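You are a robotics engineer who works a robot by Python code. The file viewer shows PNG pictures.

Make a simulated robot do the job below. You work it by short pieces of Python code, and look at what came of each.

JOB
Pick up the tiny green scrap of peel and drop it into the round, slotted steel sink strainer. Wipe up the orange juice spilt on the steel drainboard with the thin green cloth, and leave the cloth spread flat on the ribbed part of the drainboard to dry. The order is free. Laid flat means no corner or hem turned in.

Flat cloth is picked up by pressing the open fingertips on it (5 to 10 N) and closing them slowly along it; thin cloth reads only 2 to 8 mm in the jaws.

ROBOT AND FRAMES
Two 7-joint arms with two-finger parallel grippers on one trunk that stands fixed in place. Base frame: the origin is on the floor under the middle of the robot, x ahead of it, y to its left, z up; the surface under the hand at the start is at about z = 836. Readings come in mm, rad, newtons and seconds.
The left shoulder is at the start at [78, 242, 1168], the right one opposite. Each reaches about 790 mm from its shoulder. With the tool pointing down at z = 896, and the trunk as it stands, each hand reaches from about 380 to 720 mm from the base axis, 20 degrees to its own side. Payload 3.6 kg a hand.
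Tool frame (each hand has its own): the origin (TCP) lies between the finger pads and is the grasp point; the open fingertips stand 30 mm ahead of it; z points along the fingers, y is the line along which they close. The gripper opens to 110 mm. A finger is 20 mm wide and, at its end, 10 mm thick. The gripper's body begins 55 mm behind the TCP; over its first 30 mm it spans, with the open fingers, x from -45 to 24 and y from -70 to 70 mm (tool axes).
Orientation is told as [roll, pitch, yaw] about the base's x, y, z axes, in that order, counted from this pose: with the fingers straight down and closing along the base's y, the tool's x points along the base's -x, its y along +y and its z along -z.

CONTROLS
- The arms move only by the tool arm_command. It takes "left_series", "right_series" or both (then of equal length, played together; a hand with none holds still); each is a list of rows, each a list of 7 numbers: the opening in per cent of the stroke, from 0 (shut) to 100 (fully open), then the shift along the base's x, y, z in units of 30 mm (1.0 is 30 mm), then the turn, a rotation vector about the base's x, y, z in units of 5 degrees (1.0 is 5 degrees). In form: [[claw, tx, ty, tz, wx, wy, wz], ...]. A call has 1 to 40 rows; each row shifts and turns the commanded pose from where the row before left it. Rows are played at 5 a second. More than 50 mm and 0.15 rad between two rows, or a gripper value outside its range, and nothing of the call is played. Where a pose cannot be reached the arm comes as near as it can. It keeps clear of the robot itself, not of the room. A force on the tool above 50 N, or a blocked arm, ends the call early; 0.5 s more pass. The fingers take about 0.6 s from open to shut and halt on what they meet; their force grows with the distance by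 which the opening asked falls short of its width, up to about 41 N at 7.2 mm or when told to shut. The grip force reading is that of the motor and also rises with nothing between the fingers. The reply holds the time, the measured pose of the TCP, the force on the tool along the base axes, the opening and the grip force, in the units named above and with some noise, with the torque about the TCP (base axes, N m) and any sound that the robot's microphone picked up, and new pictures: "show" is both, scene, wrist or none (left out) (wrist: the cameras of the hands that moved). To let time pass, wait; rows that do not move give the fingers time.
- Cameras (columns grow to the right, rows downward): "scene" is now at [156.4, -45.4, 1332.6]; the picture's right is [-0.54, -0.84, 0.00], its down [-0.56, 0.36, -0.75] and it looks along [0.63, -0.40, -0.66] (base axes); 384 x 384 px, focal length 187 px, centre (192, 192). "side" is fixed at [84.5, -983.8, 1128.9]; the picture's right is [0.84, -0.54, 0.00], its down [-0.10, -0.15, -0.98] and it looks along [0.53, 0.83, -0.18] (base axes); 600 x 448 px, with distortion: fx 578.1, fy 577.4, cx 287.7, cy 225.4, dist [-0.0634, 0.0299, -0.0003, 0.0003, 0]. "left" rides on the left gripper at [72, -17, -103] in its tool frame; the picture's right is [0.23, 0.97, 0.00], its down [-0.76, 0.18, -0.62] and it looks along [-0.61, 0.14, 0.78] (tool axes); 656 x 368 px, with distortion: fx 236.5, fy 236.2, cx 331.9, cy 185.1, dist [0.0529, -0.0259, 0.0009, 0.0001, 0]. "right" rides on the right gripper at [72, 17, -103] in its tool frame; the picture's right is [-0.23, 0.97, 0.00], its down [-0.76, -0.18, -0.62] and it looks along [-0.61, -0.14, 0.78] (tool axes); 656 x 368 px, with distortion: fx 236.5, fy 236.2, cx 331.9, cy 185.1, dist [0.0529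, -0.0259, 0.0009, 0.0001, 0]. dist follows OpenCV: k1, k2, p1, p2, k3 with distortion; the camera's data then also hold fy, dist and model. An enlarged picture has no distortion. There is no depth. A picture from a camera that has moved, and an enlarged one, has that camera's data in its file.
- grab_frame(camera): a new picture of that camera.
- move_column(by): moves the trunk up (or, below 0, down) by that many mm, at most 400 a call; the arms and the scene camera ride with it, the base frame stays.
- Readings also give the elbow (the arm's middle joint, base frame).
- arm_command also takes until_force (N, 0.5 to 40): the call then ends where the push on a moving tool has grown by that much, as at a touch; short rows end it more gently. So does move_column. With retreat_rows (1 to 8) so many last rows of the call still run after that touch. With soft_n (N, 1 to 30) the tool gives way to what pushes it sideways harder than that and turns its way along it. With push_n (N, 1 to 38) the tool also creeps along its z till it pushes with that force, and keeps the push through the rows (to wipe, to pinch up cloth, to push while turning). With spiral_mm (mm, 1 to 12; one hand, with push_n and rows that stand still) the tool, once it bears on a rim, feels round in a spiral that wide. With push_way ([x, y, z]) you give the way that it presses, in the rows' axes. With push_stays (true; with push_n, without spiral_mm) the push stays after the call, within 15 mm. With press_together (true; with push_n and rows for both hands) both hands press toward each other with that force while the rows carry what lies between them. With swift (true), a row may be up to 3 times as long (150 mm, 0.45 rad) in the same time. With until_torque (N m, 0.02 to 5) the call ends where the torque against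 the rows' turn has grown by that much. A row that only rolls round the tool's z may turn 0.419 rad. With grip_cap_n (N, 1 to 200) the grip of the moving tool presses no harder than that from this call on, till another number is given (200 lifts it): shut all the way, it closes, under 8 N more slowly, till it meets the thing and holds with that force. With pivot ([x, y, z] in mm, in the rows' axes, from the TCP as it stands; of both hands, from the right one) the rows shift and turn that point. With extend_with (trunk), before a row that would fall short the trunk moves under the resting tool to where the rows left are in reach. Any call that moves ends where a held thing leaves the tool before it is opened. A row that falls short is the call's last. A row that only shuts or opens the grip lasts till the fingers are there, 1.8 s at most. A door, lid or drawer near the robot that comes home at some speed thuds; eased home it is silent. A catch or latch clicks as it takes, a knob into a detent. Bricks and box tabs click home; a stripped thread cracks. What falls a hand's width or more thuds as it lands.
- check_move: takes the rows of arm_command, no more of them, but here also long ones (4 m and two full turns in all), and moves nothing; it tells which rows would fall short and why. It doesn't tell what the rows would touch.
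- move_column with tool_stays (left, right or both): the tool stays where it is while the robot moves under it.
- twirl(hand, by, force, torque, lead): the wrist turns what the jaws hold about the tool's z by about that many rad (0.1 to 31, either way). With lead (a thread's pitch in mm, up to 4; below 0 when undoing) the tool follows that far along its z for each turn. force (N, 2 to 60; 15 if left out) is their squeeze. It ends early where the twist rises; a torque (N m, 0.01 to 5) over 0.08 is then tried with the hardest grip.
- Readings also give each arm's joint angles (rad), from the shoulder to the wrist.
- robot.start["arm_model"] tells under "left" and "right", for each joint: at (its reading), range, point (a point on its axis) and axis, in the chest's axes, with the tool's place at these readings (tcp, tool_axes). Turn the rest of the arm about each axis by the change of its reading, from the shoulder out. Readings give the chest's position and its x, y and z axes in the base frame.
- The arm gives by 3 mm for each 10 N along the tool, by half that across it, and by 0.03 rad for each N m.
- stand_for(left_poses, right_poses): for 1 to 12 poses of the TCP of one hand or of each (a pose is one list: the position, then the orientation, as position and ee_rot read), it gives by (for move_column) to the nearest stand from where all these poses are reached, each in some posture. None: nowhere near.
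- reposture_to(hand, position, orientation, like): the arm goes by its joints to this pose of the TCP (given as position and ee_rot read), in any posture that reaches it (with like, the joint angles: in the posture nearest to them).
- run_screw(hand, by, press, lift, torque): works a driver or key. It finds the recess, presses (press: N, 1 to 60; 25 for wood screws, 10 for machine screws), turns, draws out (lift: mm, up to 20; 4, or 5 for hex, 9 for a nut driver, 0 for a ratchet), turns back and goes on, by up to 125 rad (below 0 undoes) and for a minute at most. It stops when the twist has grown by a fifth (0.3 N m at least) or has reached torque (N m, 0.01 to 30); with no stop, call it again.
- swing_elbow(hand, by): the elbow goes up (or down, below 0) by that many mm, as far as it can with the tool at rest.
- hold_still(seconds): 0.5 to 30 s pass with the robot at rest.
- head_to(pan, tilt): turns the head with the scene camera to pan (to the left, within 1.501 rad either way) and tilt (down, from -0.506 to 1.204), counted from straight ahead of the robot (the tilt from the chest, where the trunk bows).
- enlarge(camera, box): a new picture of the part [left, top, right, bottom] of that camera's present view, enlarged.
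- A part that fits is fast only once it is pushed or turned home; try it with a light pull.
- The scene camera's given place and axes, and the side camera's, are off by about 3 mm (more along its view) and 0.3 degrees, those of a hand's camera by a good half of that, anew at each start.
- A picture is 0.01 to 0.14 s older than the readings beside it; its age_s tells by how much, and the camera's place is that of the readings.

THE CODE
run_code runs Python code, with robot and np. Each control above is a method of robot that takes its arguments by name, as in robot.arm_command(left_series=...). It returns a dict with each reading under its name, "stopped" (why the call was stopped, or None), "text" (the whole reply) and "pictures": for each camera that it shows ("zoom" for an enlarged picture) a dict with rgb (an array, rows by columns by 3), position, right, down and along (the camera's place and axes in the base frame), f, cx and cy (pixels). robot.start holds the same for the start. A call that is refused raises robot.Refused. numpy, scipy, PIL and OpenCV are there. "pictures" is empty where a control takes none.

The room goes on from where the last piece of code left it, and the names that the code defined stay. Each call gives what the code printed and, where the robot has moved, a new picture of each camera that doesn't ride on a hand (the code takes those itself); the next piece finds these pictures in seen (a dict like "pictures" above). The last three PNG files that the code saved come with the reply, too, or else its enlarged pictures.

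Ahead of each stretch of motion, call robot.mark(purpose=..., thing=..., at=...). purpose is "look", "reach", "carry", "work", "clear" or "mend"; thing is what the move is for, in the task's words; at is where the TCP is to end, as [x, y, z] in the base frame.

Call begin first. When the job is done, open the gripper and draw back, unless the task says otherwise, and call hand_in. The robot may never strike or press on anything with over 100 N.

Request:
begin()

```text
The code runs in /workdir/runs/start0.
clock: 0.0
left_position: [347.4, -23.0, 1123.8]
left_ee_rot: [0.0, 0.0, -0.001]
left_ft_force: [-0.8, 0.8, 0.7]
left_torque: [0.0, -0.02, -0.03]
left_finger_gap: 110.1
left_grasp_force: 0.1
left_joint angles: [2.347, 0.166, -1.684, 1.862, 2.67, -1.689, 2.126]
left_elbow: [334.0, 261.7, 1347.7]
right_position: [315.1, -430.6, 1166.3]
right_ee_rot: [-0.001, 0.0, 0.002]
right_ft_force: [0.4, 0.1, -0.4]
right_torque: [0.01, 0.0, -0.02]
right_finger_gap: 109.9
right_grasp_force: 0.1
right_joint angles: [0.513, 2.363, -0.232, 2.068, 2.838, -1.695, 0.709]
right_elbow: [26.0, -464.4, 1380.8]
trunk travel left (down, up): [-285.0, 479.0]
chest position: [59.2, 0.3, 1171.1]
chest axes: [[0.9868, -0.0002, -0.162], [0.0002, 1.0, 0.0002], [0.162, -0.0002, 0.9868]]
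head pan, tilt: [-0.567, 0.723]
at 0 s; pictures: scene, side
```

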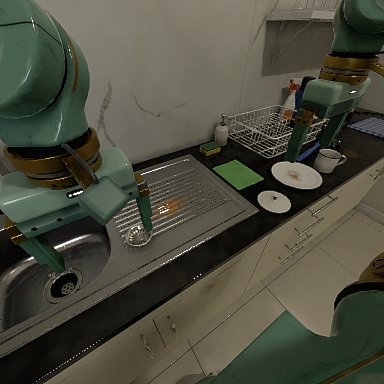

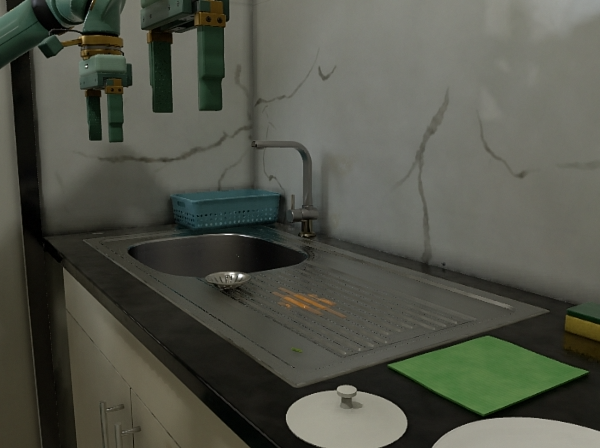

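```python
print(robot.start.keys())
for k,v in robot.start['pictures'].items():
    print(k,{a:b for a,b in v.items() if a!='rgb'})
from PIL import Image
def save(p,name):
    Image.fromarray(p['rgb']).save(name)
r1=robot.enlarge(camera='scene',box=[100,130,280,310]); save(r1['pictures']['zoom'],'a.png')
r2=robot.enlarge(camera='side',box=[180,230,400,400]); save(r2['pictures']['zoom'],'b.png')
r3=robot.enlarge(camera='side',box=[370,280,600,448]); save(r3['pictures']['zoom'],'c.png')
for r in (r1,r2,r3):
    v=r['pictures']['zoom']
    print(v['rgb'].shape,{a:b for a,b in v.items() if a!='rgb'})
print(robot.start['arm_model'])
```

```text
dict_keys(['stopped', 'text', 'clock', 'left_position', 'left_ee_rot', 'left_ft_force', 'left_torque', 'left_finger_gap', 'left_grasp_force', 'left_joint angles', 'left_elbow', 'right_position', 'right_ee_rot', 'right_ft_force', 'right_torque', 'right_finger_gap', 'right_grasp_force', 'right_joint angles', 'right_elbow', 'trunk travel left (down, up)', 'chest position', 'chest axes', 'head pan, tilt', 'pictures', 'arm_model'])
scene {'position': array([ 156.4,  -45.4, 1332.6]), 'right': array([-5.370e-01, -8.436e-01,  1.000e-04]), 'down': array([-0.558 ,  0.3551, -0.75  ]), 'along': array([ 0.6327, -0.4028, -0.6614]), 'f': 186.8, 'cx': 192.0, 'cy': 192.0, 'age_s': 0.103}
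right {'position': array([ 244.2, -414.3, 1269. ]), 'right': array([ 0.2271,  0.9739, -0.0014]), 'down': array([ 0.7619, -0.1768,  0.6232]), 'along': array([ 0.6067, -0.1425, -0.7821]), 'f': 236.5, 'cx': 331.9, 'cy': 185.1, 'fy': 236.2, 'dist': array([ 0.0529, -0.0259,  0.0009,  0.0001,  0.    ]), 'model': 'radial', 'age_s': 0.091}
left {'position': array([ 275.1,  -39.6, 1227.3]), 'right': array([-2.273e-01,  9.739e-01,  1.000e-04]), 'down': array([0.7617, 0.1778, 0.623 ]), 'along': array([ 0.6067,  0.1418, -0.7822]), 'f': 236.5, 'cx': 331.9, 'cy': 185.1, 'fy': 236.2, 'dist': array([ 0.0529, -0.0259,  0.0009,  0.0001,  0.    ]), 'model': 'radial', 'age_s': 0.084}
side {'position': array([  84.5, -983.8, 1128.9]), 'right': array([ 0.841 , -0.5411,  0.    ]), 'down': array([-0.0962, -0.1495, -0.9841]), 'along': array([ 0.5325,  0.8276, -0.1778]), 'f': 578.1, 'cx': 287.7, 'cy': 225.4, 'fy': 577.4, 'dist': array([-0.0634,  0.0299, -0.0003,  0.0003,  0.    ]), 'model': 'radial', 'age_s': 0.107}
(384, 384, 3) {'position': array([ 156.4,  -45.4, 1332.6]), 'right': array([-5.370e-01, -8.436e-01,  1.000e-04]), 'down': array([-0.558 ,  0.3551, -0.75  ]), 'along': array([ 0.6327, -0.4028, -0.6614]), 'f': 398.6, 'cx': 196.3, 'cy': 132.3, 'age_s': 0.103}
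(447, 600, 3) {'position': array([  84.5, -983.8, 1128.9]), 'right': array([ 0.841 , -0.5411,  0.    ]), 'down': array([-0.0962, -0.1495, -0.9841]), 'along': array([ 0.5325,  0.8276, -0.1778]), 'f': 1505.3, 'cx': 293.9, 'cy': -12.1, 'age_s': 0.107}
(447, 600, 3) {'position': array([  84.5, -983.8, 1128.9]), 'right': array([ 0.841 , -0.5411,  0.    ]), 'down': array([-0.0962, -0.1495, -0.9841]), 'along': array([ 0.5325,  0.8276, -0.1778]), 'f': 1463.3, 'cx': -208.7, 'cy': -134.7, 'age_s': 0.107}
{'left': {'at': [2.34799, 0.16528, -1.68372, 1.86192, 2.67, -1.69035, 2.12633], 'range': [[-1.15192, 2.96706], [-0.40143, 2.56563], [-2.56563, 2.56563], [0.03491, 2.51327], [-2.86234, 2.86234], [-2.86234, 2.86234], [-3.00197, 3.00197]], 'point': [[19.5, 173.9, 0.2], [19.5, 241.9, 0.2], [85.3, 257.3, 64.9], [244.5, 264.7, 217.1], [264.4, 170.2, 221.4], [261.6, -22.9, 189.0], [270.5, -22.9, 134.7]], 'axis': [[0.0, -1.0, 0.0002], [-0.7016, 0.0002, 0.7126], [-0.7029, -0.1646, -0.692], [0.6839, 0.111, -0.7211], [0.0144, 0.9861, 0.1655], [-0.8073, 0.4562, 0.3744], [-0.162, -0.0002, 0.9868]], 'slides': [False, False, False, False, False, False, False], 'tcp': [292.4, -22.9, 1.5], 'tool_axes': [[-0.9868, -0.0006, -0.162], [-0.0006, 1.0, 0.0001], [0.162, 0.0002, -0.9868]]}, 'right': {'at': [0.514, 2.36318, -0.23161, 2.06822, 2.83721, -1.69437, 0.70913], 'range': [[-1.15192, 2.96706], [-0.40143, 2.56563], [-2.56563, 2.56563], [0.03491, 2.51327], [-2.86234, 2.86234], [-2.86234, 2.86234], [-3.00197, 3.00197]], 'point': [[19.5, -173.5, 0.2], [19.5, -241.5, 0.2], [-13.3, -307.2, 58.3], [-62.8, -465.3, 203.5], [31.6, -467.9, 224.3], [223.8, -430.5, 224.6], [232.7, -430.5, 170.4]], 'axis': [[0.0, -1.0, 0.0002], [-0.8706, -0.0001, -0.492], [-0.3503, -0.7021, 0.62], [-0.1363, 0.6931, 0.7079], [0.9815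, 0.1914, 0.0016], [0.6384, -0.6572, -0.4006], [0.1627, -0.0016, -0.9867]], 'slides': [False, False, False, False, False, False, False], 'tcp': [254.7, -430.8, 37.1], 'tool_axes': [[-0.9867, -0.0012, -0.1627], [-0.001, 1.0, -0.0018], [0.1627, -0.0016, -0.9867]]}}
at 0 s; pictures: a.png, b.png, c.png
```

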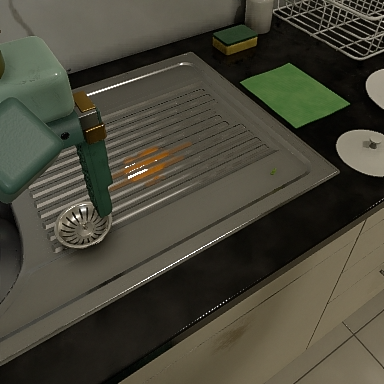

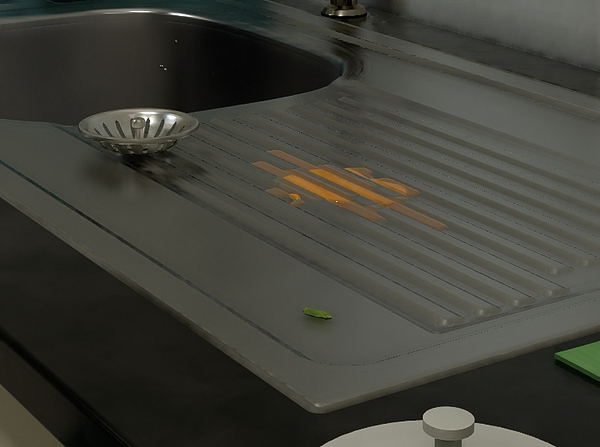

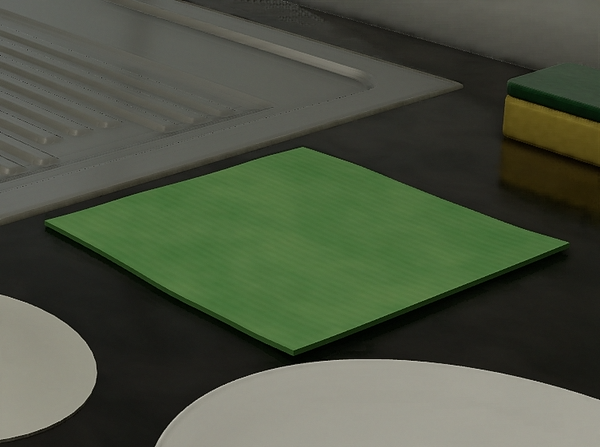

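```python
Z1,Z2,Z3=[r['pictures']['zoom'] for r in (r1,r2,r3)]
R0=robot.grab_frame(camera='right')['pictures']['right']; save(R0,'a.png')
L0=robot.grab_frame(camera='left')['pictures']['left']; save(L0,'b.png')
```

```text
at 0 s; pictures: a.png, b.png
```

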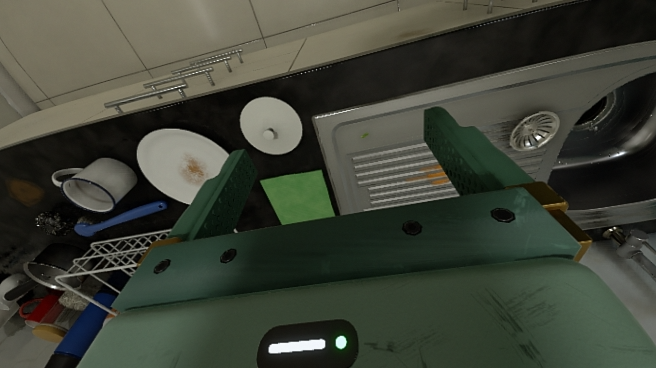

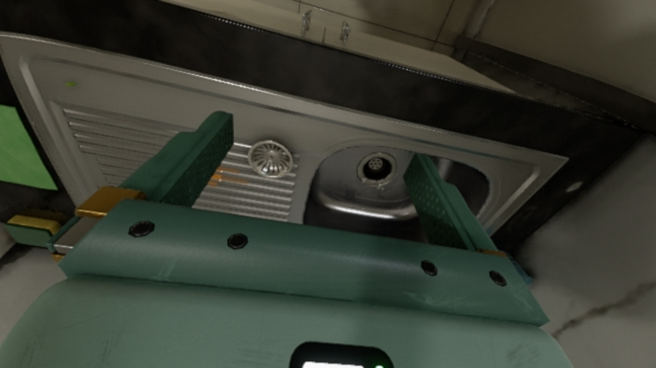

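```python
import cv2
from scipy.spatial.transform import Rotation as Rot
def ray(p,u,v):
    f=p['f']; fy=p.get('fy',f)
    if 'dist' in p:
        K=np.array([[f,0,p['cx']],[0,fy,p['cy']],[0,0,1]])
        x,y=cv2.undistortPoints(np.array([[[u,v]]],float),K,np.array(p['dist']))[0,0]
    else:
        x=(u-p['cx'])/f; y=(v-p['cy'])/fy
    d=np.array(p['right'])*x+np.array(p['down'])*y+np.array(p['along'])
    return np.array(p['position'],float),d/np.linalg.norm(d)
def onz(p,u,v,z):
    o,d=ray(p,u,v); return o+d*(z-o[2])/d[2]
def proj(p,P):
    P=np.atleast_2d(np.array(P,float))-np.array(p['position'])
    c=np.stack([P@p['right'],P@p['down'],P@p['along']],1)
    K=np.array([[p['f'],0,p['cx']],[0,p.get('fy',p['f']),p['cy']],[0,0,1]])
    uv,_=cv2.projectPoints(c,np.zeros(3),np.zeros(3),K,np.array(p.get('dist',np.zeros(5))))
    return uv[:,0]
def tri(obs):
    A=np.zeros((3,3));b=np.zeros(3);rs=[ray(*o) for o in obs]
    for o,d in rs:
        M=np.eye(3)-np.outer(d,d);A+=M;b+=M@o
    P=np.linalg.solve(A,b)
    return P,[round(float(np.linalg.norm(np.cross(P-o,d))),1) for o,d in rs]
def zoom(cam,box,name=None):
    p=robot.enlarge(camera=cam,box=[int(x) for x in box])['pictures']['zoom']
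    if name: save(p,name)
    return p
np.set_printoptions(precision=1,suppress=True)
print(tri([(Z1,274,173),(Z2,317,314),(R0,365,135),(L0,71,85)]))
print(tri([(Z1,84,224),(Z2,138,125),(R0,535,131),(L0,270,158)]))
zs=zoom('side',[246,312,346,387]); zr=zoom('right',[310,104,420,166]); zl=zoom('left',[16,54,126,116]); zc=zoom('scene',[196,179,260,243])
save(zs,'a.png'); 
Image.fromarray(np.vstack([zr['rgb'],zl['rgb']])).save('b.png'); save(zc,'c.png')
```

```text
(array([ 471.4, -401.2,  840.1]), [1.1, 1.3, 3.2, 3.2])
(array([528.2, -95.1, 855.8]), [3.2, 2.1, 3.3, 2.4])
at 0 s; pictures: a.png, b.png, c.png
```

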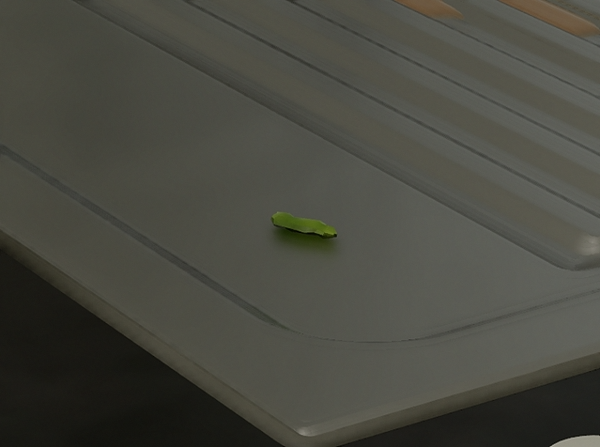

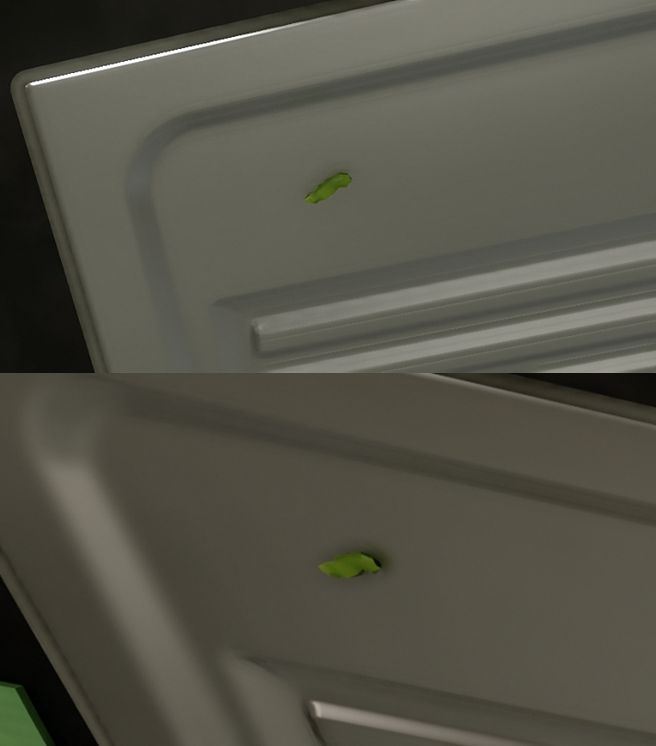

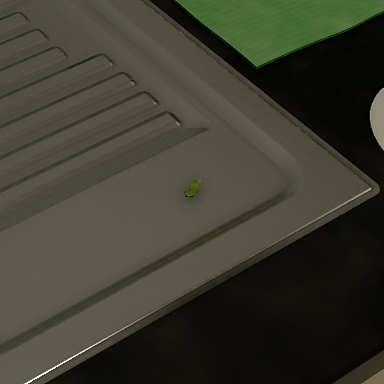

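```python
h=zr['rgb'].shape[0]
print('mid',tri([(zs,304,225),(zr,329,187),(zl,350,565-h),(zc,193,188)]))
print('tipA',tri([(zs,336,235),(zr,306,200),(zl,319,567-h),(zc,200,180)]))
print('tipB',tri([(zs,273,217),(zr,351,177),(zl,381,563-h),(zc,187,195)]))
print('corner',tri([(zs,303,432),(zr,20,80),(zc,376,188)]))
for z in (838,840):
  for p,a,b in ((zs,(336,235),(273,217)),(zr,(306,200),(351,177)),(zl,(319,567-h),(381,563-h)),(zc,(200,180),(187,195))):
    print(z,onz(p,*a,z),onz(p,*b,z))
print('cloth')
print(tri([(Z3,45,221),(Z1,296,127),(R0,322,169)]))
print(tri([(Z3,294,351),(Z1,350,103),(R0,260,180)]))
print(tri([(Z3,569,242),(Z1,289,63)]))
print(tri([(Z3,303,147),(Z1,240,83)]))
def top(p,z,xr=(400,850),yr=(-700,0),s=1.5):
    # picture: up = +x, left = +y
    W=int((yr[1]-yr[0])*s);H=int((xr[1]-xr[0])*s)
    uu,vv=np.meshgrid(np.arange(W),np.arange(H))
    P=np.stack([xr[1]-vv/s,yr[1]-uu/s,np.full(uu.shape,z)],-1).reshape(-1,3)
    Q=P-np.array(p['position']); c=np.stack([Q@p['right'],Q@p['down'],Q@p['along']],1)
    x=c[:,0]/c[:,2];y=c[:,1]/c[:,2]
    if 'dist' in p:
        k1,k2,p1,p2,k3=p['dist'];r2=x*x+y*y;k=1+k1*r2+k2*r2*r2
        x,y=x*k+2*p1*x*y+p2*(r2+2*x*x),y*k+p1*(r2+2*y*y)+2*p2*x*y
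    mu=(x*p['f']+p['cx']).reshape(H,W).astype(np.float32);mv=(y*p.get('fy',p['f'])+p['cy']).reshape(H,W).astype(np.float32)
    im=cv2.remap(p['rgb'],mu,mv,cv2.INTER_CUBIC)
    im=np.clip(im*1.5,0,255).astype(np.uint8)
    for X in range(int(np.ceil(xr[0]/50)*50),xr[1],50):
        v=int((xr[1]-X)*s);cv2.line(im,(0,v),(12,v),(255,255,0),1);cv2.putText(im,str(X),(14,v+4),0,0.4,(255,255,0))
        for Y in range(int(np.ceil(yr[0]/50)*50),yr[1],50):
            u=int((yr[1]-Y)*s);cv2.drawMarker(im,(u,v),(0,255,255),cv2.MARKER_CROSS,5)
    for Y in range(int(np.ceil(yr[0]/50)*50),yr[1],50):
        u=int((yr[1]-Y)*s);cv2.putText(im,str(Y),(u-15,12),0,0.4,(255,255,0))
    return im
def sv(im,n): Image.fromarray(im).save(n)
Zs=zoom('scene',[110,130,280,300])
sv(top(Zs,836),'a.png')
Zd=zoom('side',[180,150,600,448])
sv(top(Zd,836),'b.png')
```

```text
mid (array([ 471.6, -401.4,  840.7]), [1.3, 3.4, 2.1, 1.9])
tipA (array([ 474.4, -409.6,  840.8]), [1.4, 3.2, 2.4, 2.1])
tipB (array([ 469.1, -393.7,  840.7]), [1.1, 2.9, 1.4, 1.8])
corner (array([ 411.9, -490. ,  843. ]), [1.6, 3.1, 1.6])
838 [ 478.  -406.3  838. ] [ 472.  -390.5  838. ]
838 [ 472.6 -408.   838. ] [ 467.6 -392.2  838. ]
838 [ 476.6 -415.5  838. ] [ 471.4 -398.1  838. ]
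838 [ 478.1 -410.8  838. ] [ 472.9 -396.1  838. ]
840 [ 475.3 -410.3  840. ] [ 469.4 -394.6  840. ]
840 [ 471.5 -408.   840. ] [ 466.6 -392.3  840. ]
840 [ 475.5 -413.6  840. ] [ 470.4 -396.2  840. ]
840 [ 476.8 -409.3  840. ] [ 471.7 -394.7  840. ]
cloth
(array([ 531.2, -505.6,  843.7]), [1.8, 4.1, 5.3])
(array([ 528.2, -649.2,  844.2]), [1.6, 3.4, 4.8])
(array([ 713.1, -653.4,  844.5]), [0.5, 0.5])
(array([ 711.1, -510.5,  843.1]), [0.9, 0.9])
at 0 s; pictures: a.png, b.png
```

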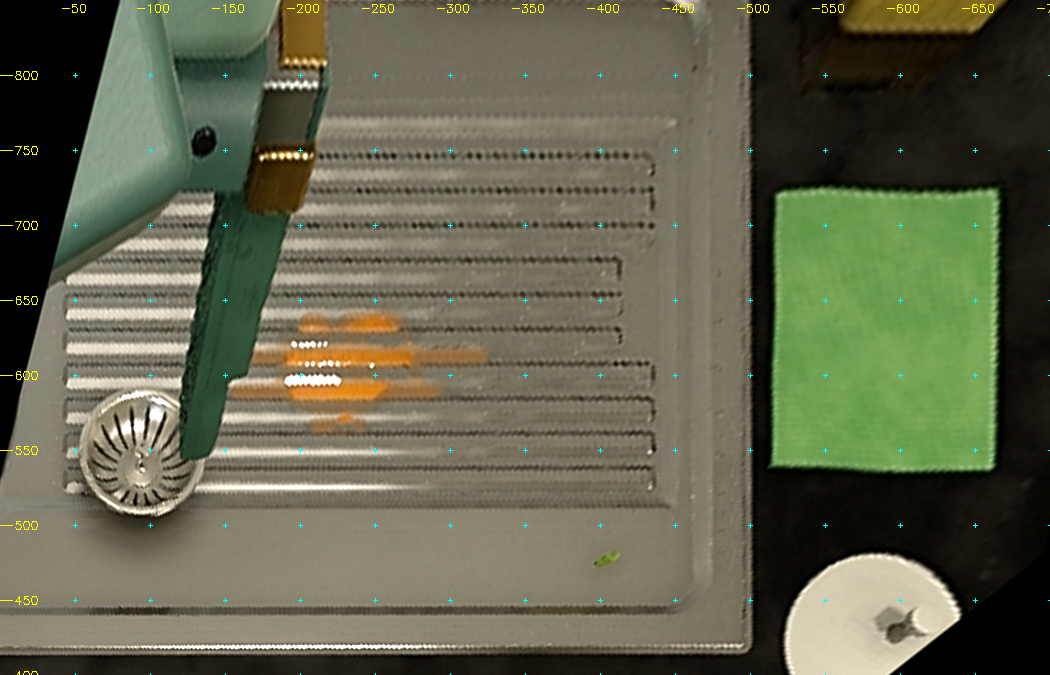

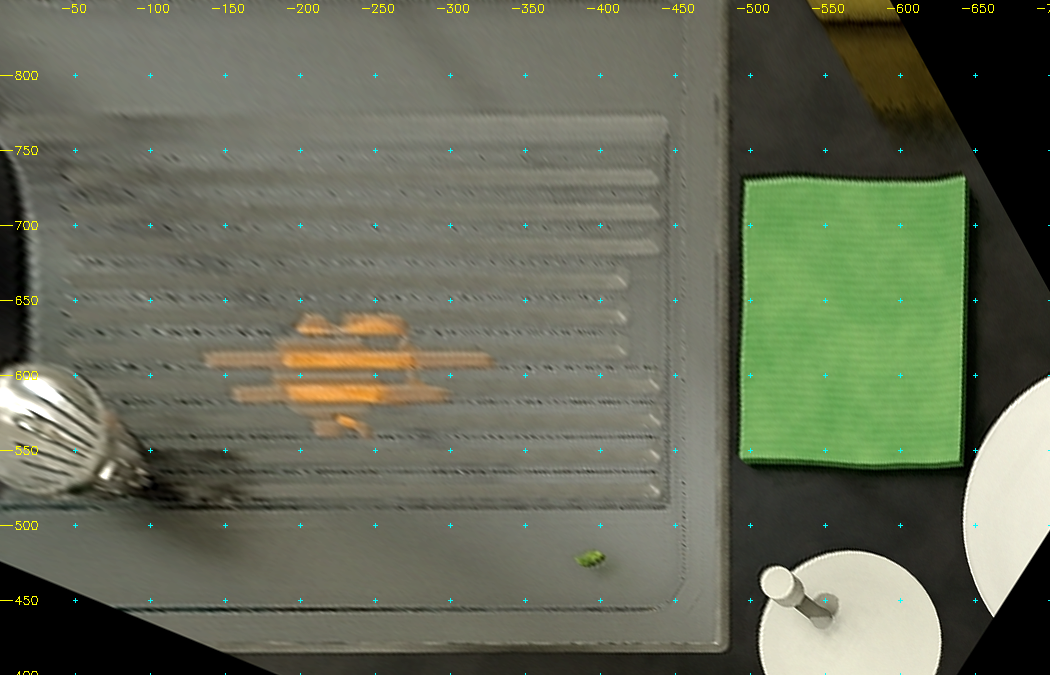

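```python
S1=zoom('side',[178,245,278,320],'a.png')
S2=zoom('left',[215,127,325,189]); S3=zoom('right',[480,100,590,162])
sv(np.vstack([S2['rgb'],S3['rgb']]),'b.png')
S4=zoom('side',[335,320,435,395]); sv(np.clip(S4['rgb']*1.8,0,255).astype(np.uint8),'c.png')
d=np.deg2rad
for P in ([471,-401,868,0,0,d(-71)],[528,-110,885,0,0,d(-71)],[621,-530,870,0,0,0],[621,-540,870,0,0,d(-90)],[621,-580,870,0,0,0],[680,-200,868,0,0,d(-90)],[720,-300,868,0,0,d(-90)]):
    r=robot.stand_for(right_poses=[P]); print(P,r['text'])
```

```text
[471, -401, 868, 0, 0, np.float64(-1.239183768915974)] by: 0.0
[528, -110, 885, 0, 0, np.float64(-1.239183768915974)] by: 0.0
[621, -530, 870, 0, 0, 0] by: -200.0
[621, -540, 870, 0, 0, np.float64(-1.5707963267948966)] by: -200.0
[621, -580, 870, 0, 0, 0] by: None
[680, -200, 868, 0, 0, np.float64(-1.5707963267948966)] by: -200.0
[720, -300, 868, 0, 0, np.float64(-1.5707963267948966)] by: -200.0
at 0 s; pictures: scene, side, a.png, b.png, c.png
```

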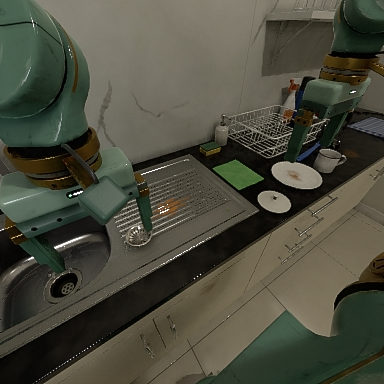

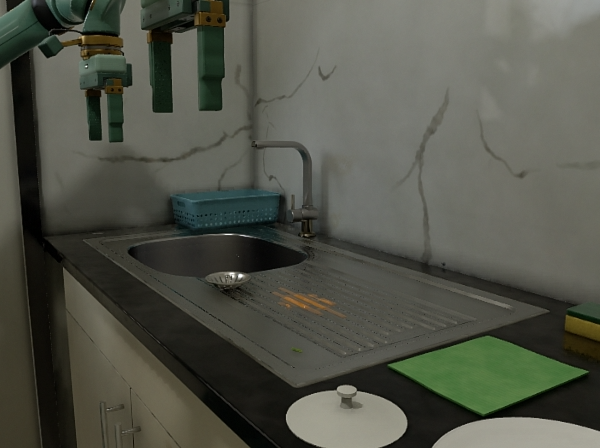

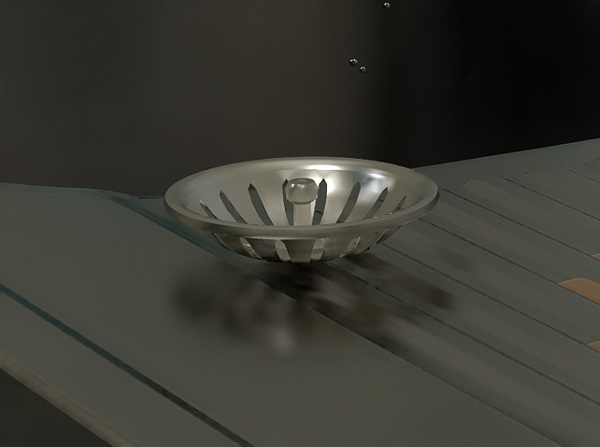

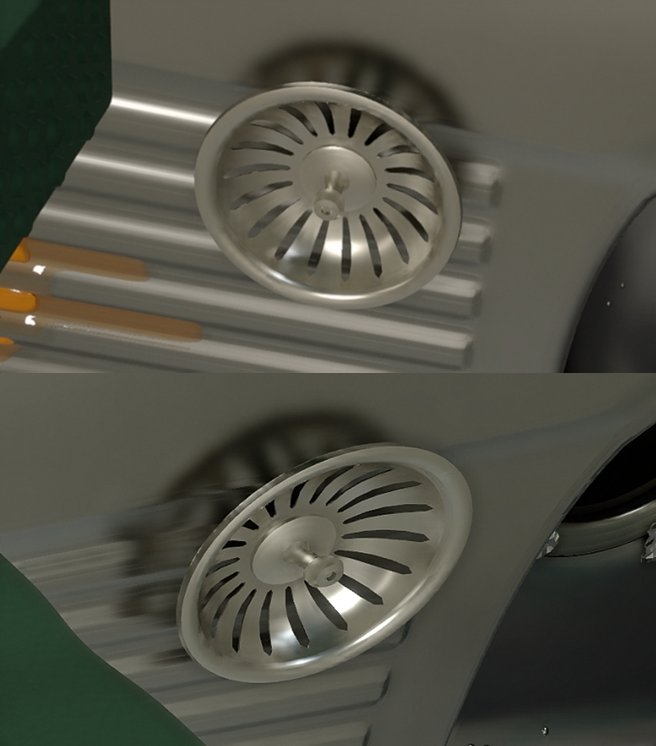

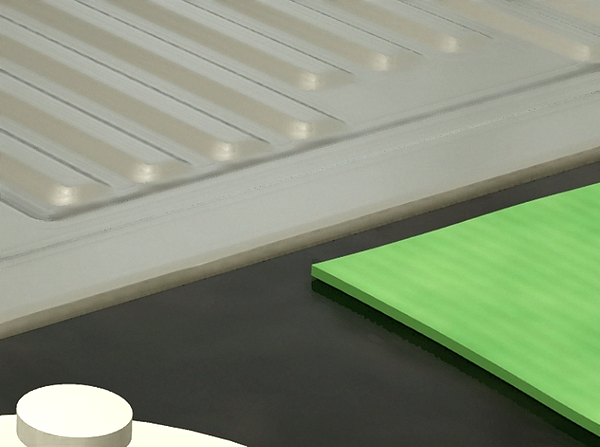

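```python
h=S2['rgb'].shape[0]
print('knob',tri([(S1,301,183),(S2,327,211),(S3,329,575-h)]))
# fit rim circle
from scipy.optimize import least_squares
rim=[(S1,165,199),(S1,438,192),(S1,301,157),(S1,301,231),(S2,195,175),(S2,463,218),(S2,310,84),(S2,345,309),(S3,181,625-h),(S3,471,505-h),(S3,395,441-h),(S3,255,682-h)]
def res(q): return [np.linalg.norm(onz(*o,q[2])[:2]-q[:2])-q[3] for o in rim]
s=least_squares(res,[528,-95,860,40]);print(s.x,np.array(res(s.x)))
for P in ([600,-520,872,0,0,0],[580,-520,872,0,0,0],[560,-530,872,0,0,0],[621,-540,872,0,0,0],[621,-550,872,0,0,0],[621,-560,872,0,0,0],[621,-570,872,0,0,0],[621,-540,872,0,d(-10),0],[621,-540,872,0,d(-15),0],[660,-200,868,0,0,d(-90)],[650,-130,868,0,0,d(-90)]):
    r=robot.stand_for(right_poses=[P]); print(np.round(P,2),r['text'])
print(robot.stand_for(right_poses=[[471,-401,868,0,0,d(-71)],[528,-110,895,0,0,d(-71)],[621,-540,872,0,0,0],[660,-130,868,0,0,0],[660,-130,868,0,0,d(-90)]])['text'])
cur=np.array(robot.start['right_position'])
def row(c,dp,w=(0,0,0)): return [float(c)]+[float(x)/30 for x in dp]+[float(x)/5 for x in w]
print(robot.check_move(right_series=[row(25,np.array([471,-401,920])-cur,(0,0,-71)),row(25,[0,0,-52]),row(0,[0,0,50]),row(0,[57,290,0]),row(40,[93,-430,0],(0,0,71)),row(40,[0,0,-46])])['text'])
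```

```text
knob (array([530.4, -95.2, 859.7]), [0.4, 2.2, 2.5])
[530.1 -94.8 856.6  40.7] [-1.2  0.9  0.9  0.9  0.4 -0.7 -1.8  2.  -0.5 -0.7  3.  -3.2]
[ 600 -520  872    0    0    0] by: -200.0
[ 580 -520  872    0    0    0] by: -200.0
[ 560 -530  872    0    0    0] by: -200.0
[ 621 -540  872    0    0    0] by: -200.0
[ 621 -550  872    0    0    0] by: -200.0
[ 621 -560  872    0    0    0] by: -200.0
[ 621 -570  872    0    0    0] by: None
[ 621.  -540.   872.     0.    -0.2    0. ] by: -200.0
[ 621.  -540.   872.     0.    -0.3    0. ] by: -200.0
[ 660.  -200.   868.     0.     0.    -1.6] by: -200.0
[ 650.  -130.   868.     0.     0.    -1.6] by: -200.0
by: -200.0
right hand would fall short: row 4, 5, 6 (row 4: joint 1, 2 at its end (1 is at the shoulder); short by 75.0 mm and 0.0 rad; the last pose is in reach with the trunk moved by -200.0 mm; with extend_with the robot looks for a place from which the rows are in reach)
at 0 s; pictures: scene, side
```

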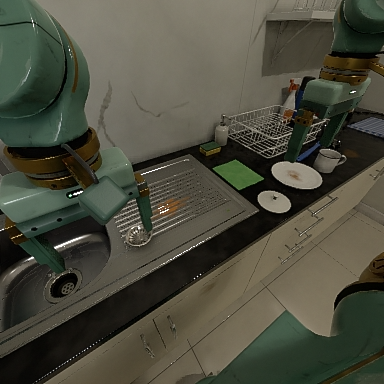

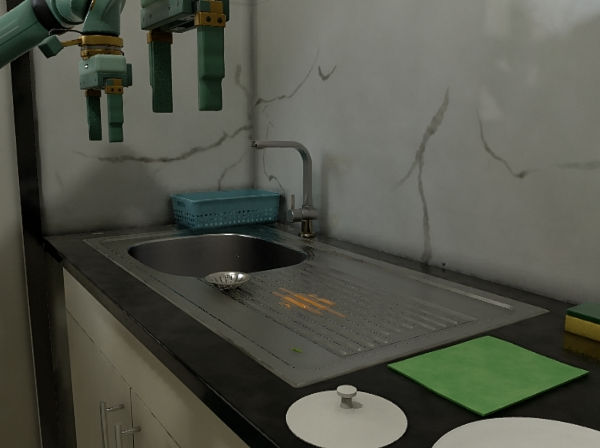

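```python
import time
def by(P):
    return robot.stand_for(right_poses=[[float(x) for x in P]]).get('by')
t=time.time()
for (y,z) in ((-242,870),(-242,700),(-242,550),(-242,1000),(-540,870)):
    out=[]
    for x in range(520,760,20):
        out.append((x,by([x,y,z,0,0,0])))
    print(y,z,out)
print(time.time()-t)
```

```text
-242 870 [(520, 0.0), (540, 0.0), (560, -100.0), (580, -100.0), (600, -100.0), (620, -200.0), (640, -200.0), (660, -200.0), (680, -200.0), (700, -200.0), (720, -200.0), (740, None)]
-242 700 [(520, -100.0), (540, -100.0), (560, -100.0), (580, -200.0), (600, -200.0), (620, -200.0), (640, -200.0), (660, -200.0), (680, -200.0), (700, -200.0), (720, -200.0), (740, None)]
-242 550 [(520, -200.0), (540, -200.0), (560, -200.0), (580, -200.0), (600, -200.0), (620, -200.0), (640, -200.0), (660, -200.0), (680, -200.0), (700, None), (720, None), (740, None)]
-242 1000 [(520, 0.0), (540, 0.0), (560, 0.0), (580, -100.0), (600, -200.0), (620, -200.0), (640, -200.0), (660, -200.0), (680, -200.0), (700, None), (720, None), (740, None)]
-540 870 [(520, -200.0), (540, -200.0), (560, -200.0), (580, -200.0), (600, -200.0), (620, -200.0), (640, -200.0), (660, None), (680, None), (700, None), (720, None), (740, None)]
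6.712846279144287
at 0 s; pictures: scene, side
```

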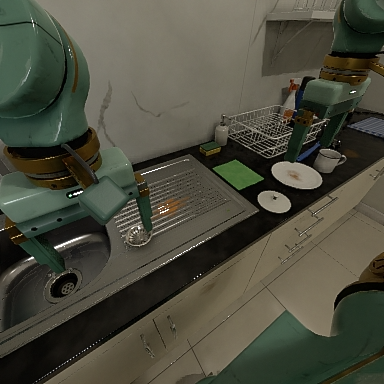

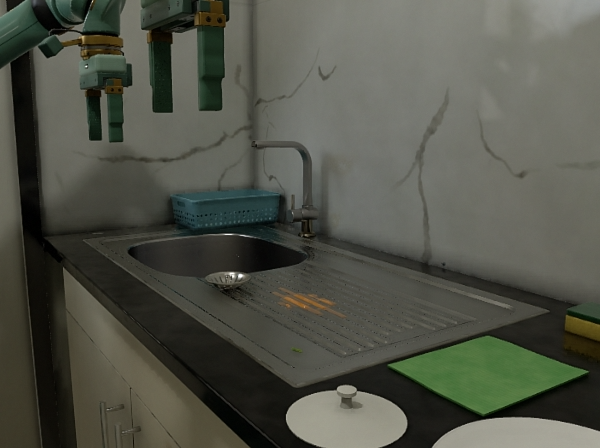

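```python
AM=robot.start['arm_model']
def fk(hand,q,st):
    m=AM[hand];R=np.eye(3);t=np.zeros(3);pts=[]
    for i in range(7):
        p=np.array(m['point'][i]);a=np.array(m['axis'][i]);a=a/np.linalg.norm(a)
        pts.append(R@p+t)
        Ri=Rot.from_rotvec(a*(q[i]-m['at'][i])).as_matrix()
        t=t+R@(p-Ri@p);R=R@Ri
    C=np.array(st['chest axes']).T;c=np.array(st['chest position'])
    TA=np.array(m['tool_axes']).T
    return C@(R@np.array(m['tcp'])+t)+c, C@R@TA, np.array([C@p+c for p in pts])
R00=np.diag([-1.,1,-1])
def Rt(rpy): return Rot.from_euler('xyz',rpy).as_matrix()@R00
st=robot.start
print(fk('right',st['right_joint angles'],st))
rng=np.array(AM['right']['range'])
def ik(hand,P,rpy,st,q0,w=0.0):
    Rg=Rt(rpy)
    def f(q):
        p,R,_=fk(hand,q,st)
        return np.r_[(p-P),300*Rot.from_matrix(R@Rg.T).as_rotvec(),w*(q-q0)]
    s=least_squares(f,np.clip(q0,rng[:,0]+1e-3,rng[:,1]-1e-3),bounds=(rng[:,0],rng[:,1]),max_nfev=60)
    return s.x,np.linalg.norm(f(s.x)[:6])
np.set_printoptions(precision=2,suppress=True,linewidth=160)
rs=np.random.RandomState(0)
for P,yaw in (([471,-401,868],-71),([528,-110,890],-71)):
    sols=[]
    for k in range(25):
        q,e=ik('right',np.array(P),[0,0,d(yaw)],st,rs.uniform(rng[:,0],rng[:,1]))
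        if e<1: sols.append((fk('right',q,st)[2][3],q))
    sols.sort(key=lambda s:s[0][2])
    print(P)
    for e,q in sols: print(e.round(),q)
for x in (560,600,640,670):
    print(x,robot.check_move(right_series=[row(25,np.array([x,-242,870])-cur)])['text'])
```

```text
(array([ 316.4, -430.6, 1166.1]), array([[-1., -0., -0.],
       [-0.,  1., -0.],
       [ 0., -0., -1.]]), array([[  78.4, -173.2, 1168.1],
       [  78.4, -241.2, 1168.1],
       [  55.5, -306.9, 1230.7],
       [  30.3, -465.1, 1382. ],
       [ 126.9, -467.7, 1387.1],
       [ 316.6, -430.4, 1356.1],
       [ 316.5, -430.4, 1301.2]]))
[471, -401, 868]
[ 293. -204.  943.] [ 0.86 -0.18  0.76  1.71  0.63 -2.86  1.63]
[ 294. -203.  943.] [ 0.86 -0.19  0.76  1.71  0.62 -2.85  1.62]
[ 205. -422.  946.] [ 0.57  0.63 -0.06  1.71  2.58  2.81 -3.  ]
[ 298. -196.  949.] [ 0.88 -0.21  0.8   1.71  1.23  2.76  2.24]
[ 314. -173.  973.] [ 0.99 -0.3   0.95  1.71  0.13 -2.51  1.18]
[ 315. -172.  974.] [ 0.99 -0.3   0.95  1.71  1.28  2.5   2.34]
[ 319. -167.  981.] [ 1.02 -0.32  0.99  1.71  0.04 -2.45  1.11]
[ 340. -145. 1025.] [ 1.2  -0.4   1.23  1.71 -0.35 -2.15  0.8 ]
[ 199. -493. 1026.] [ 0.73  0.99 -0.55  1.71  1.84 -2.14  2.4 ]
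[ 200. -503. 1046.] [ 0.82  1.05 -0.69  1.71 -2.65  2.03 -2.13]
[ 201. -505. 1053.] [ 0.85  1.07 -0.75  1.71 -2.6   1.99 -2.1 ]
[ 202. -509. 1062.] [ 0.9   1.09 -0.83  1.71 -2.55  1.94 -2.06]
[ 220. -519. 1141.] [ 1.58  1.18 -1.72  1.71 -2.12  1.53 -1.81]
[ 236. -512. 1185.] [ 1.95  1.12 -2.22  1.71 -1.9   1.31 -1.72]
[ 239. -509. 1192.] [-1.14  2.04  0.85  1.71  1.99 -1.27  2.14]
[ 248. -501. 1213.] [ 2.12  1.04 -2.48  1.71 -1.74  1.16 -1.68]
[ 381. -179. 1220.] [ 1.96 -0.27  2.23  1.71  1.1   1.12  2.77]
[ 253. -495. 1224.] [ 2.17  1.   -2.57  1.71 -1.68  1.1  -1.67]
[ 304. -420. 1293.] [-0.79  2.53  0.05  1.71  2.5  -0.64  1.64]
[528, -110, 890]
[ 318. -275.  969.] [ 0.96  0.16 -0.66  1.51  2.53  2.81 -2.42]
[ 319. -278.  971.] [ 0.98  0.18 -0.68  1.51  2.59  2.77 -2.37]
[ 327. -294.  984.] [ 1.03  0.24 -0.78  1.51  2.84  2.62 -2.16]
[ 348. -332. 1037.] [ 1.24  0.38 -1.12  1.51  1.87 -2.21  3.  ]
[ 352. -337. 1048.] [ 1.28  0.4  -1.19  1.51 -2.74  2.14 -1.64]
[ 358. -344. 1071.] [ 1.38  0.42 -1.33  1.51 -2.56  2.   -1.53]
[ 363. -348. 1092.] [ 1.46  0.44 -1.46  1.51  1.93 -1.89  2.91]
[ 366. -349. 1107.] [ 1.52  0.44 -1.54  1.51  1.95 -1.81  2.88]
[ 370. -348. 1125.] [ 1.6   0.44 -1.65  1.51 -2.21  1.71 -1.34]
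[ 374. -345. 1150.] [ 1.69  0.43 -1.8   1.51  2.02 -1.58  2.8 ]
[ 379. -311. 1224.] [ 1.98  0.3  -2.24  1.51 -1.58  1.19 -1.19]
560 right hand would fall short: row 1 (row 1: joint 1, 2 at its end (1 is at the shoulder); short by 16.0 mm and 0.0 rad; another posture of the arm reaches the last pose; with extend_with the robot looks for a place from which the rows are in reach)
600 right hand would fall short: row 1 (row 1: joint 1, 2 at its end (1 is at the shoulder); short by 46.0 mm and 0.0 rad; another posture of the arm reaches the last pose; with extend_with the robot looks for a place from which the rows are in reach)
640 right hand would fall short: row 1 (row 1: joint 1, 2 at its end (1 is at the shoulder); short by 79.0 mm and 0.0 rad; another posture of the arm reaches the last pose; with extend_with the robot looks for a place from which the rows are in reach)
670 right hand would fall short: row 1 (row 1: joint 1, 2 at its end (1 is at the shoulder); short by 104.0 mm and 0.0 rad; another posture of the arm reaches the last pose; with extend_with the robot looks for a place from which the rows are in reach)
at 0 s; pictures: scene, side
```

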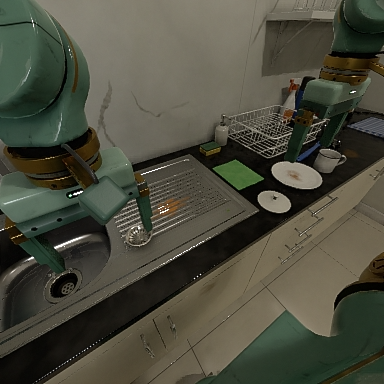

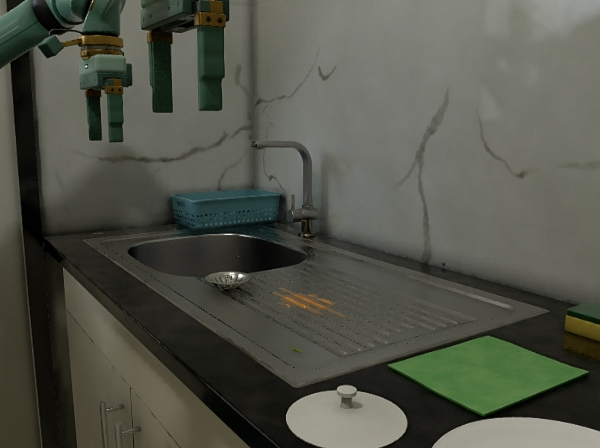

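```python
q0=np.array(st['right_joint angles'])
for q4 in (0.035,0.2,0.3,0.5,0.7):
    q=q0.copy();q[3]=q4;pts=fk('right',q,st)[2];print(q4,np.linalg.norm(pts[5]-pts[1]))
P=np.array([471,-401,1080.])
for seed in ([1.2,1.1,-1.1,1.7,1.9,-1.8,2.2],[1.58,1.18,-1.72,1.71,1.9,-1.53,2.2],[1.95,1.12,-2.22,1.71,1.9,-1.31,2.14],[1.4,1.,-0.9,1.7,1.9,-2.0,2.2]):
    q,e=ik('right',P,[0,0,d(-71)],st,np.array(seed),w=0.5)
    print(q,e,fk('right',q,st)[2][3])
    for s_ in np.linspace(0,1,7):
        p,R,pts=fk('right',q0+(q-q0)*s_,st);print('   ',p.round(),R[:,2],pts[3].round())
```

```text
0.035 600.9131419833388
0.2 602.8168019739747
0.3 601.9777415557971
0.5 595.7989331693094
0.7 583.6771168981538
[ 1.79  1.18 -1.32  1.72  2.54 -2.38  2.69] 0.0028773934470289124 [ 221.65 -519.49 1183.42]
    [ 316. -431. 1166.] [-0. -0. -1.] [  30. -465. 1382.]
    [ 310. -467. 1145.] [ 0.04  0.11 -0.99] [  13. -506. 1322.]
    [ 318. -482. 1112.] [ 0.05  0.21 -0.98] [  21. -535. 1261.]
    [ 344. -478. 1081.] [ 0.03  0.26 -0.96] [  54. -551. 1209.]
    [ 382. -459. 1061.] [-0.    0.25 -0.97] [ 105. -553. 1176.]
    [ 426. -431. 1060.] [-0.02  0.17 -0.99] [ 164. -543. 1167.]
    [ 471. -401. 1080.] [ 0. -0. -1.] [ 222. -519. 1183.]
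[ 2.13  1.19 -1.75  1.72  2.49 -2.16  2.52] 0.002022113925197398 [ 212.45 -520.02 1218.01]
    [ 316. -431. 1166.] [-0. -0. -1.] [  30. -465. 1382.]
    [ 307. -471. 1140.] [ 0.07  0.15 -0.99] [   4. -507. 1317.]
    [ 317. -484. 1100.] [ 0.09  0.27 -0.96] [  12. -536. 1250.]
    [ 347. -472. 1065.] [ 0.07  0.35 -0.94] [  48. -552. 1199.]
    [ 389. -445. 1047.] [ 0.02  0.33 -0.94] [ 104. -553. 1174.]
    [ 432. -418. 1051.] [-0.02  0.22 -0.98] [ 164. -542. 1181.]
    [ 471. -401. 1080.] [ 0. -0. -1.] [ 212. -520. 1218.]
[ 2.49  1.12 -2.23  1.72  2.49 -1.91  2.35] 0.0015764279808798774 [ 204.11 -512.49 1261.9 ]
    [ 316. -431. 1166.] [-0. -0. -1.] [  30. -465. 1382.]
    [ 305. -473. 1131.] [ 0.1   0.2  -0.98] [  -3. -510. 1308.]
    [ 321. -476. 1082.] [ 0.13  0.37 -0.92] [   8. -539. 1234.]
    [ 359. -449. 1044.] [ 0.09  0.46 -0.88] [  55. -553. 1184.]
    [ 403. -412. 1030.] [ 0.01  0.44 -0.9 ] [ 118. -552. 1172.]
    [ 442. -390. 1041.] [-0.03  0.28 -0.96] [ 174. -538. 1201.]
    [ 471. -401. 1080.] [ 0. -0. -1.] [ 204. -512. 1262.]
[ 1.75  1.18 -1.26  1.72  2.55 -2.42  2.71] 0.0026514829395455197 [ 223.08 -518.97 1178.74]
    [ 316. -431. 1166.] [-0. -0. -1.] [  30. -465. 1382.]
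    [ 310. -466. 1145.] [ 0.04  0.11 -0.99] [  14. -506. 1323.]
    [ 318. -482. 1114.] [ 0.05  0.2  -0.98] [  23. -535. 1262.]
    [ 343. -479. 1083.] [ 0.03  0.25 -0.97] [  55. -551. 1210.]
    [ 381. -460. 1063.] [-0.01  0.24 -0.97] [ 106. -553. 1176.]
    [ 426. -433. 1061.] [-0.02  0.16 -0.99] [ 165. -542. 1165.]
    [ 471. -401. 1080.] [ 0. -0. -1.] [ 223. -519. 1179.]
at 0 s; pictures: none, as the robot has not moved
```

```python
robot.mark(purpose='reach',thing='green scrap of peel',at=[471,-401,869])
r=robot.reposture_to(hand='right',position=[471,-401,1080],orientation=[0,0,float(d(-71))],like=[2.2,1.18,-1.85,1.72,2.49,-2.1,2.48])
print(r['text'])
if r['stopped'] is None:
    r=robot.move_column(by=-150)
    print(r['text'])
R1=robot.grab_frame(camera='right')['pictures']['right']; save(R1,'a.png')
```

```text
clock: 3.9
left_position: [347.3, -23.2, 1124.0]
left_ee_rot: [0.0, 0.002, -0.001]
left_ft_force: [0.2, 0.2, -0.3]
left_torque: [-0.01, -0.01, -0.02]
left_finger_gap: 110.1
left_grasp_force: 0.0
left_joint angles: [2.351, 0.164, -1.688, 1.861, 2.672, -1.684, 2.122]
left_elbow: [334.7, 263.6, 1345.5]
right_position: [472.1, -400.7, 1080.3]
right_ee_rot: [-0.002, 0.003, -1.237]
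right_ft_force: [-0.3, 0.3, -0.2]
right_torque: [-0.04, 0.03, -0.01]
right_finger_gap: 109.9
right_grasp_force: 0.2
right_joint angles: [2.192, 1.182, -1.834, 1.717, 2.491, -2.114, 2.489]
right_elbow: [211.7, -523.3, 1226.9]
trunk travel left (down, up): [-285.0, 479.0]
chest position: [59.2, 0.3, 1171.5]
chest axes: [[0.9868, 0.0, -0.1618], [0.0, 1.0, 0.0002], [0.1618, -0.0002, 0.9868]]
head pan, tilt: [-0.567, 0.723]
clock: 6.3
left_position: [346.6, -24.2, 976.8]
left_ee_rot: [-0.004, 0.0, 0.0]
left_ft_force: [-0.4, -0.4, 0.2]
left_torque: [-0.01, 0.0, 0.0]
left_finger_gap: 110.1
left_grasp_force: 0.1
left_joint angles: [2.691, 0.147, -1.705, 2.021, 2.73, -1.503, 2.142]
left_elbow: [362.2, 257.7, 1234.0]
right_position: [469.6, -400.7, 930.9]
right_ee_rot: [0.0, 0.003, -1.237]
right_ft_force: [0.1, -0.2, 0.6]
right_torque: [0.0, -0.02, -0.02]
right_finger_gap: 109.9
right_grasp_force: 0.1
right_joint angles: [2.189, 1.358, -1.539, 1.962, 2.595, -2.311, 2.712]
right_elbow: [229.2, -537.5, 1043.7]
trunk travel left (down, up): [-135.0, 629.0]
chest position: [119.4, 0.3, 1021.6]
chest axes: [[0.9435, 0.0, -0.3315], [0.0, 1.0, 0.0001], [0.3315, -0.0001, 0.9435]]
head pan, tilt: [-0.567, 0.723]
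at 6 s; pictures: scene, side, a.png
```

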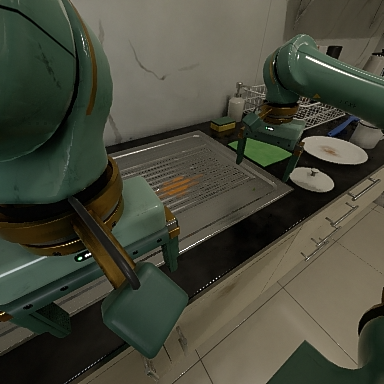

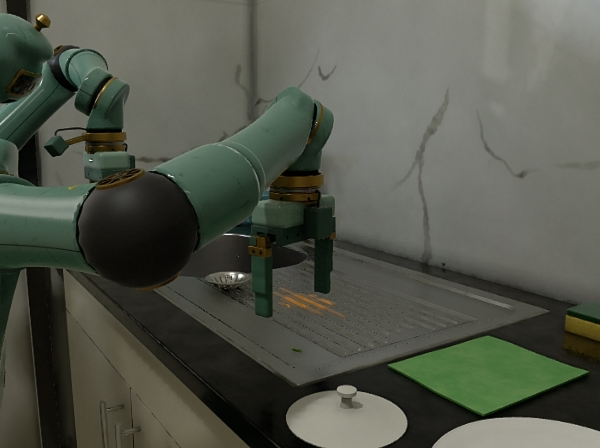

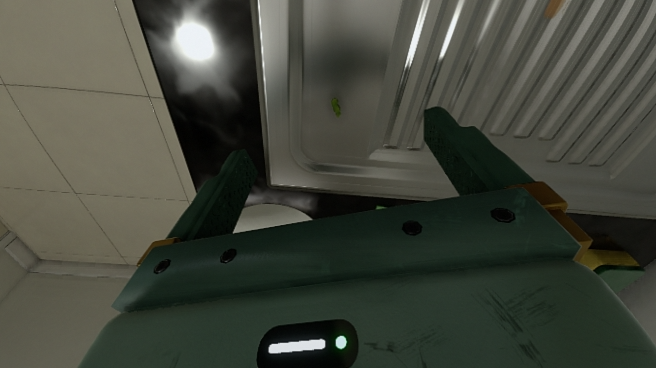

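```python
last=r
z1=zoom('right',[281,76,391,138],'a.png')
def greenpts(p):
    im=p['rgb'].astype(int);m=(im[...,1]>im[...,2]*1.8+5)&(im[...,1]>im[...,0]*1.05)
    n,lab,stt,cen=cv2.connectedComponentsWithStats(m.astype(np.uint8))
    k=1+np.argmax(stt[1:,4]);vv,uu=np.nonzero(lab==k);return uu,vv
uu,vv=greenpts(z1)
print(tri([(z1,uu.mean(),vv.mean()),(zs,304,225),(zr,329,187),(zl,350,565-373),(zc,193,188)]))
Pp=np.array([onz(z1,u,v,840.5) for u,v in zip(uu[::5],vv[::5])])[:,:2]
c=Pp.mean(0);w,V=np.linalg.eigh(np.cov(Pp.T));print(c,np.degrees(np.arctan2(V[1,0],V[0,0])),np.ptp((Pp-c)@V,axis=0))
cur=np.array(last['right_position'])
print(robot.check_move(right_series=[row(25,np.array([471,-401,868])-cur),row(0,[0,0,50]),row(0,[57,290,0],(0,0,35)),row(0,[0,0,-30]),row(0,[0,0,30]),row(40,[93,-430,0],(0,0,36)),row(40,[0,0,-46]),row(0,[0,0,30]),row(0,[40,200,0]),row(0,[0,210,-34])])['text'])
sv(top(R1,839,xr=(400,800),yr=(-520,-250),s=2),'b.png')
```

```text
(array([ 472.11, -400.8 ,  840.29]), [2.2, 1.2, 3.4, 2.8, 1.5])
[ 473.24 -398.74] -157.44714174055676 [ 5.92 16.78]
every row is in reach
at 6 s; pictures: scene, side, a.png, b.png
```

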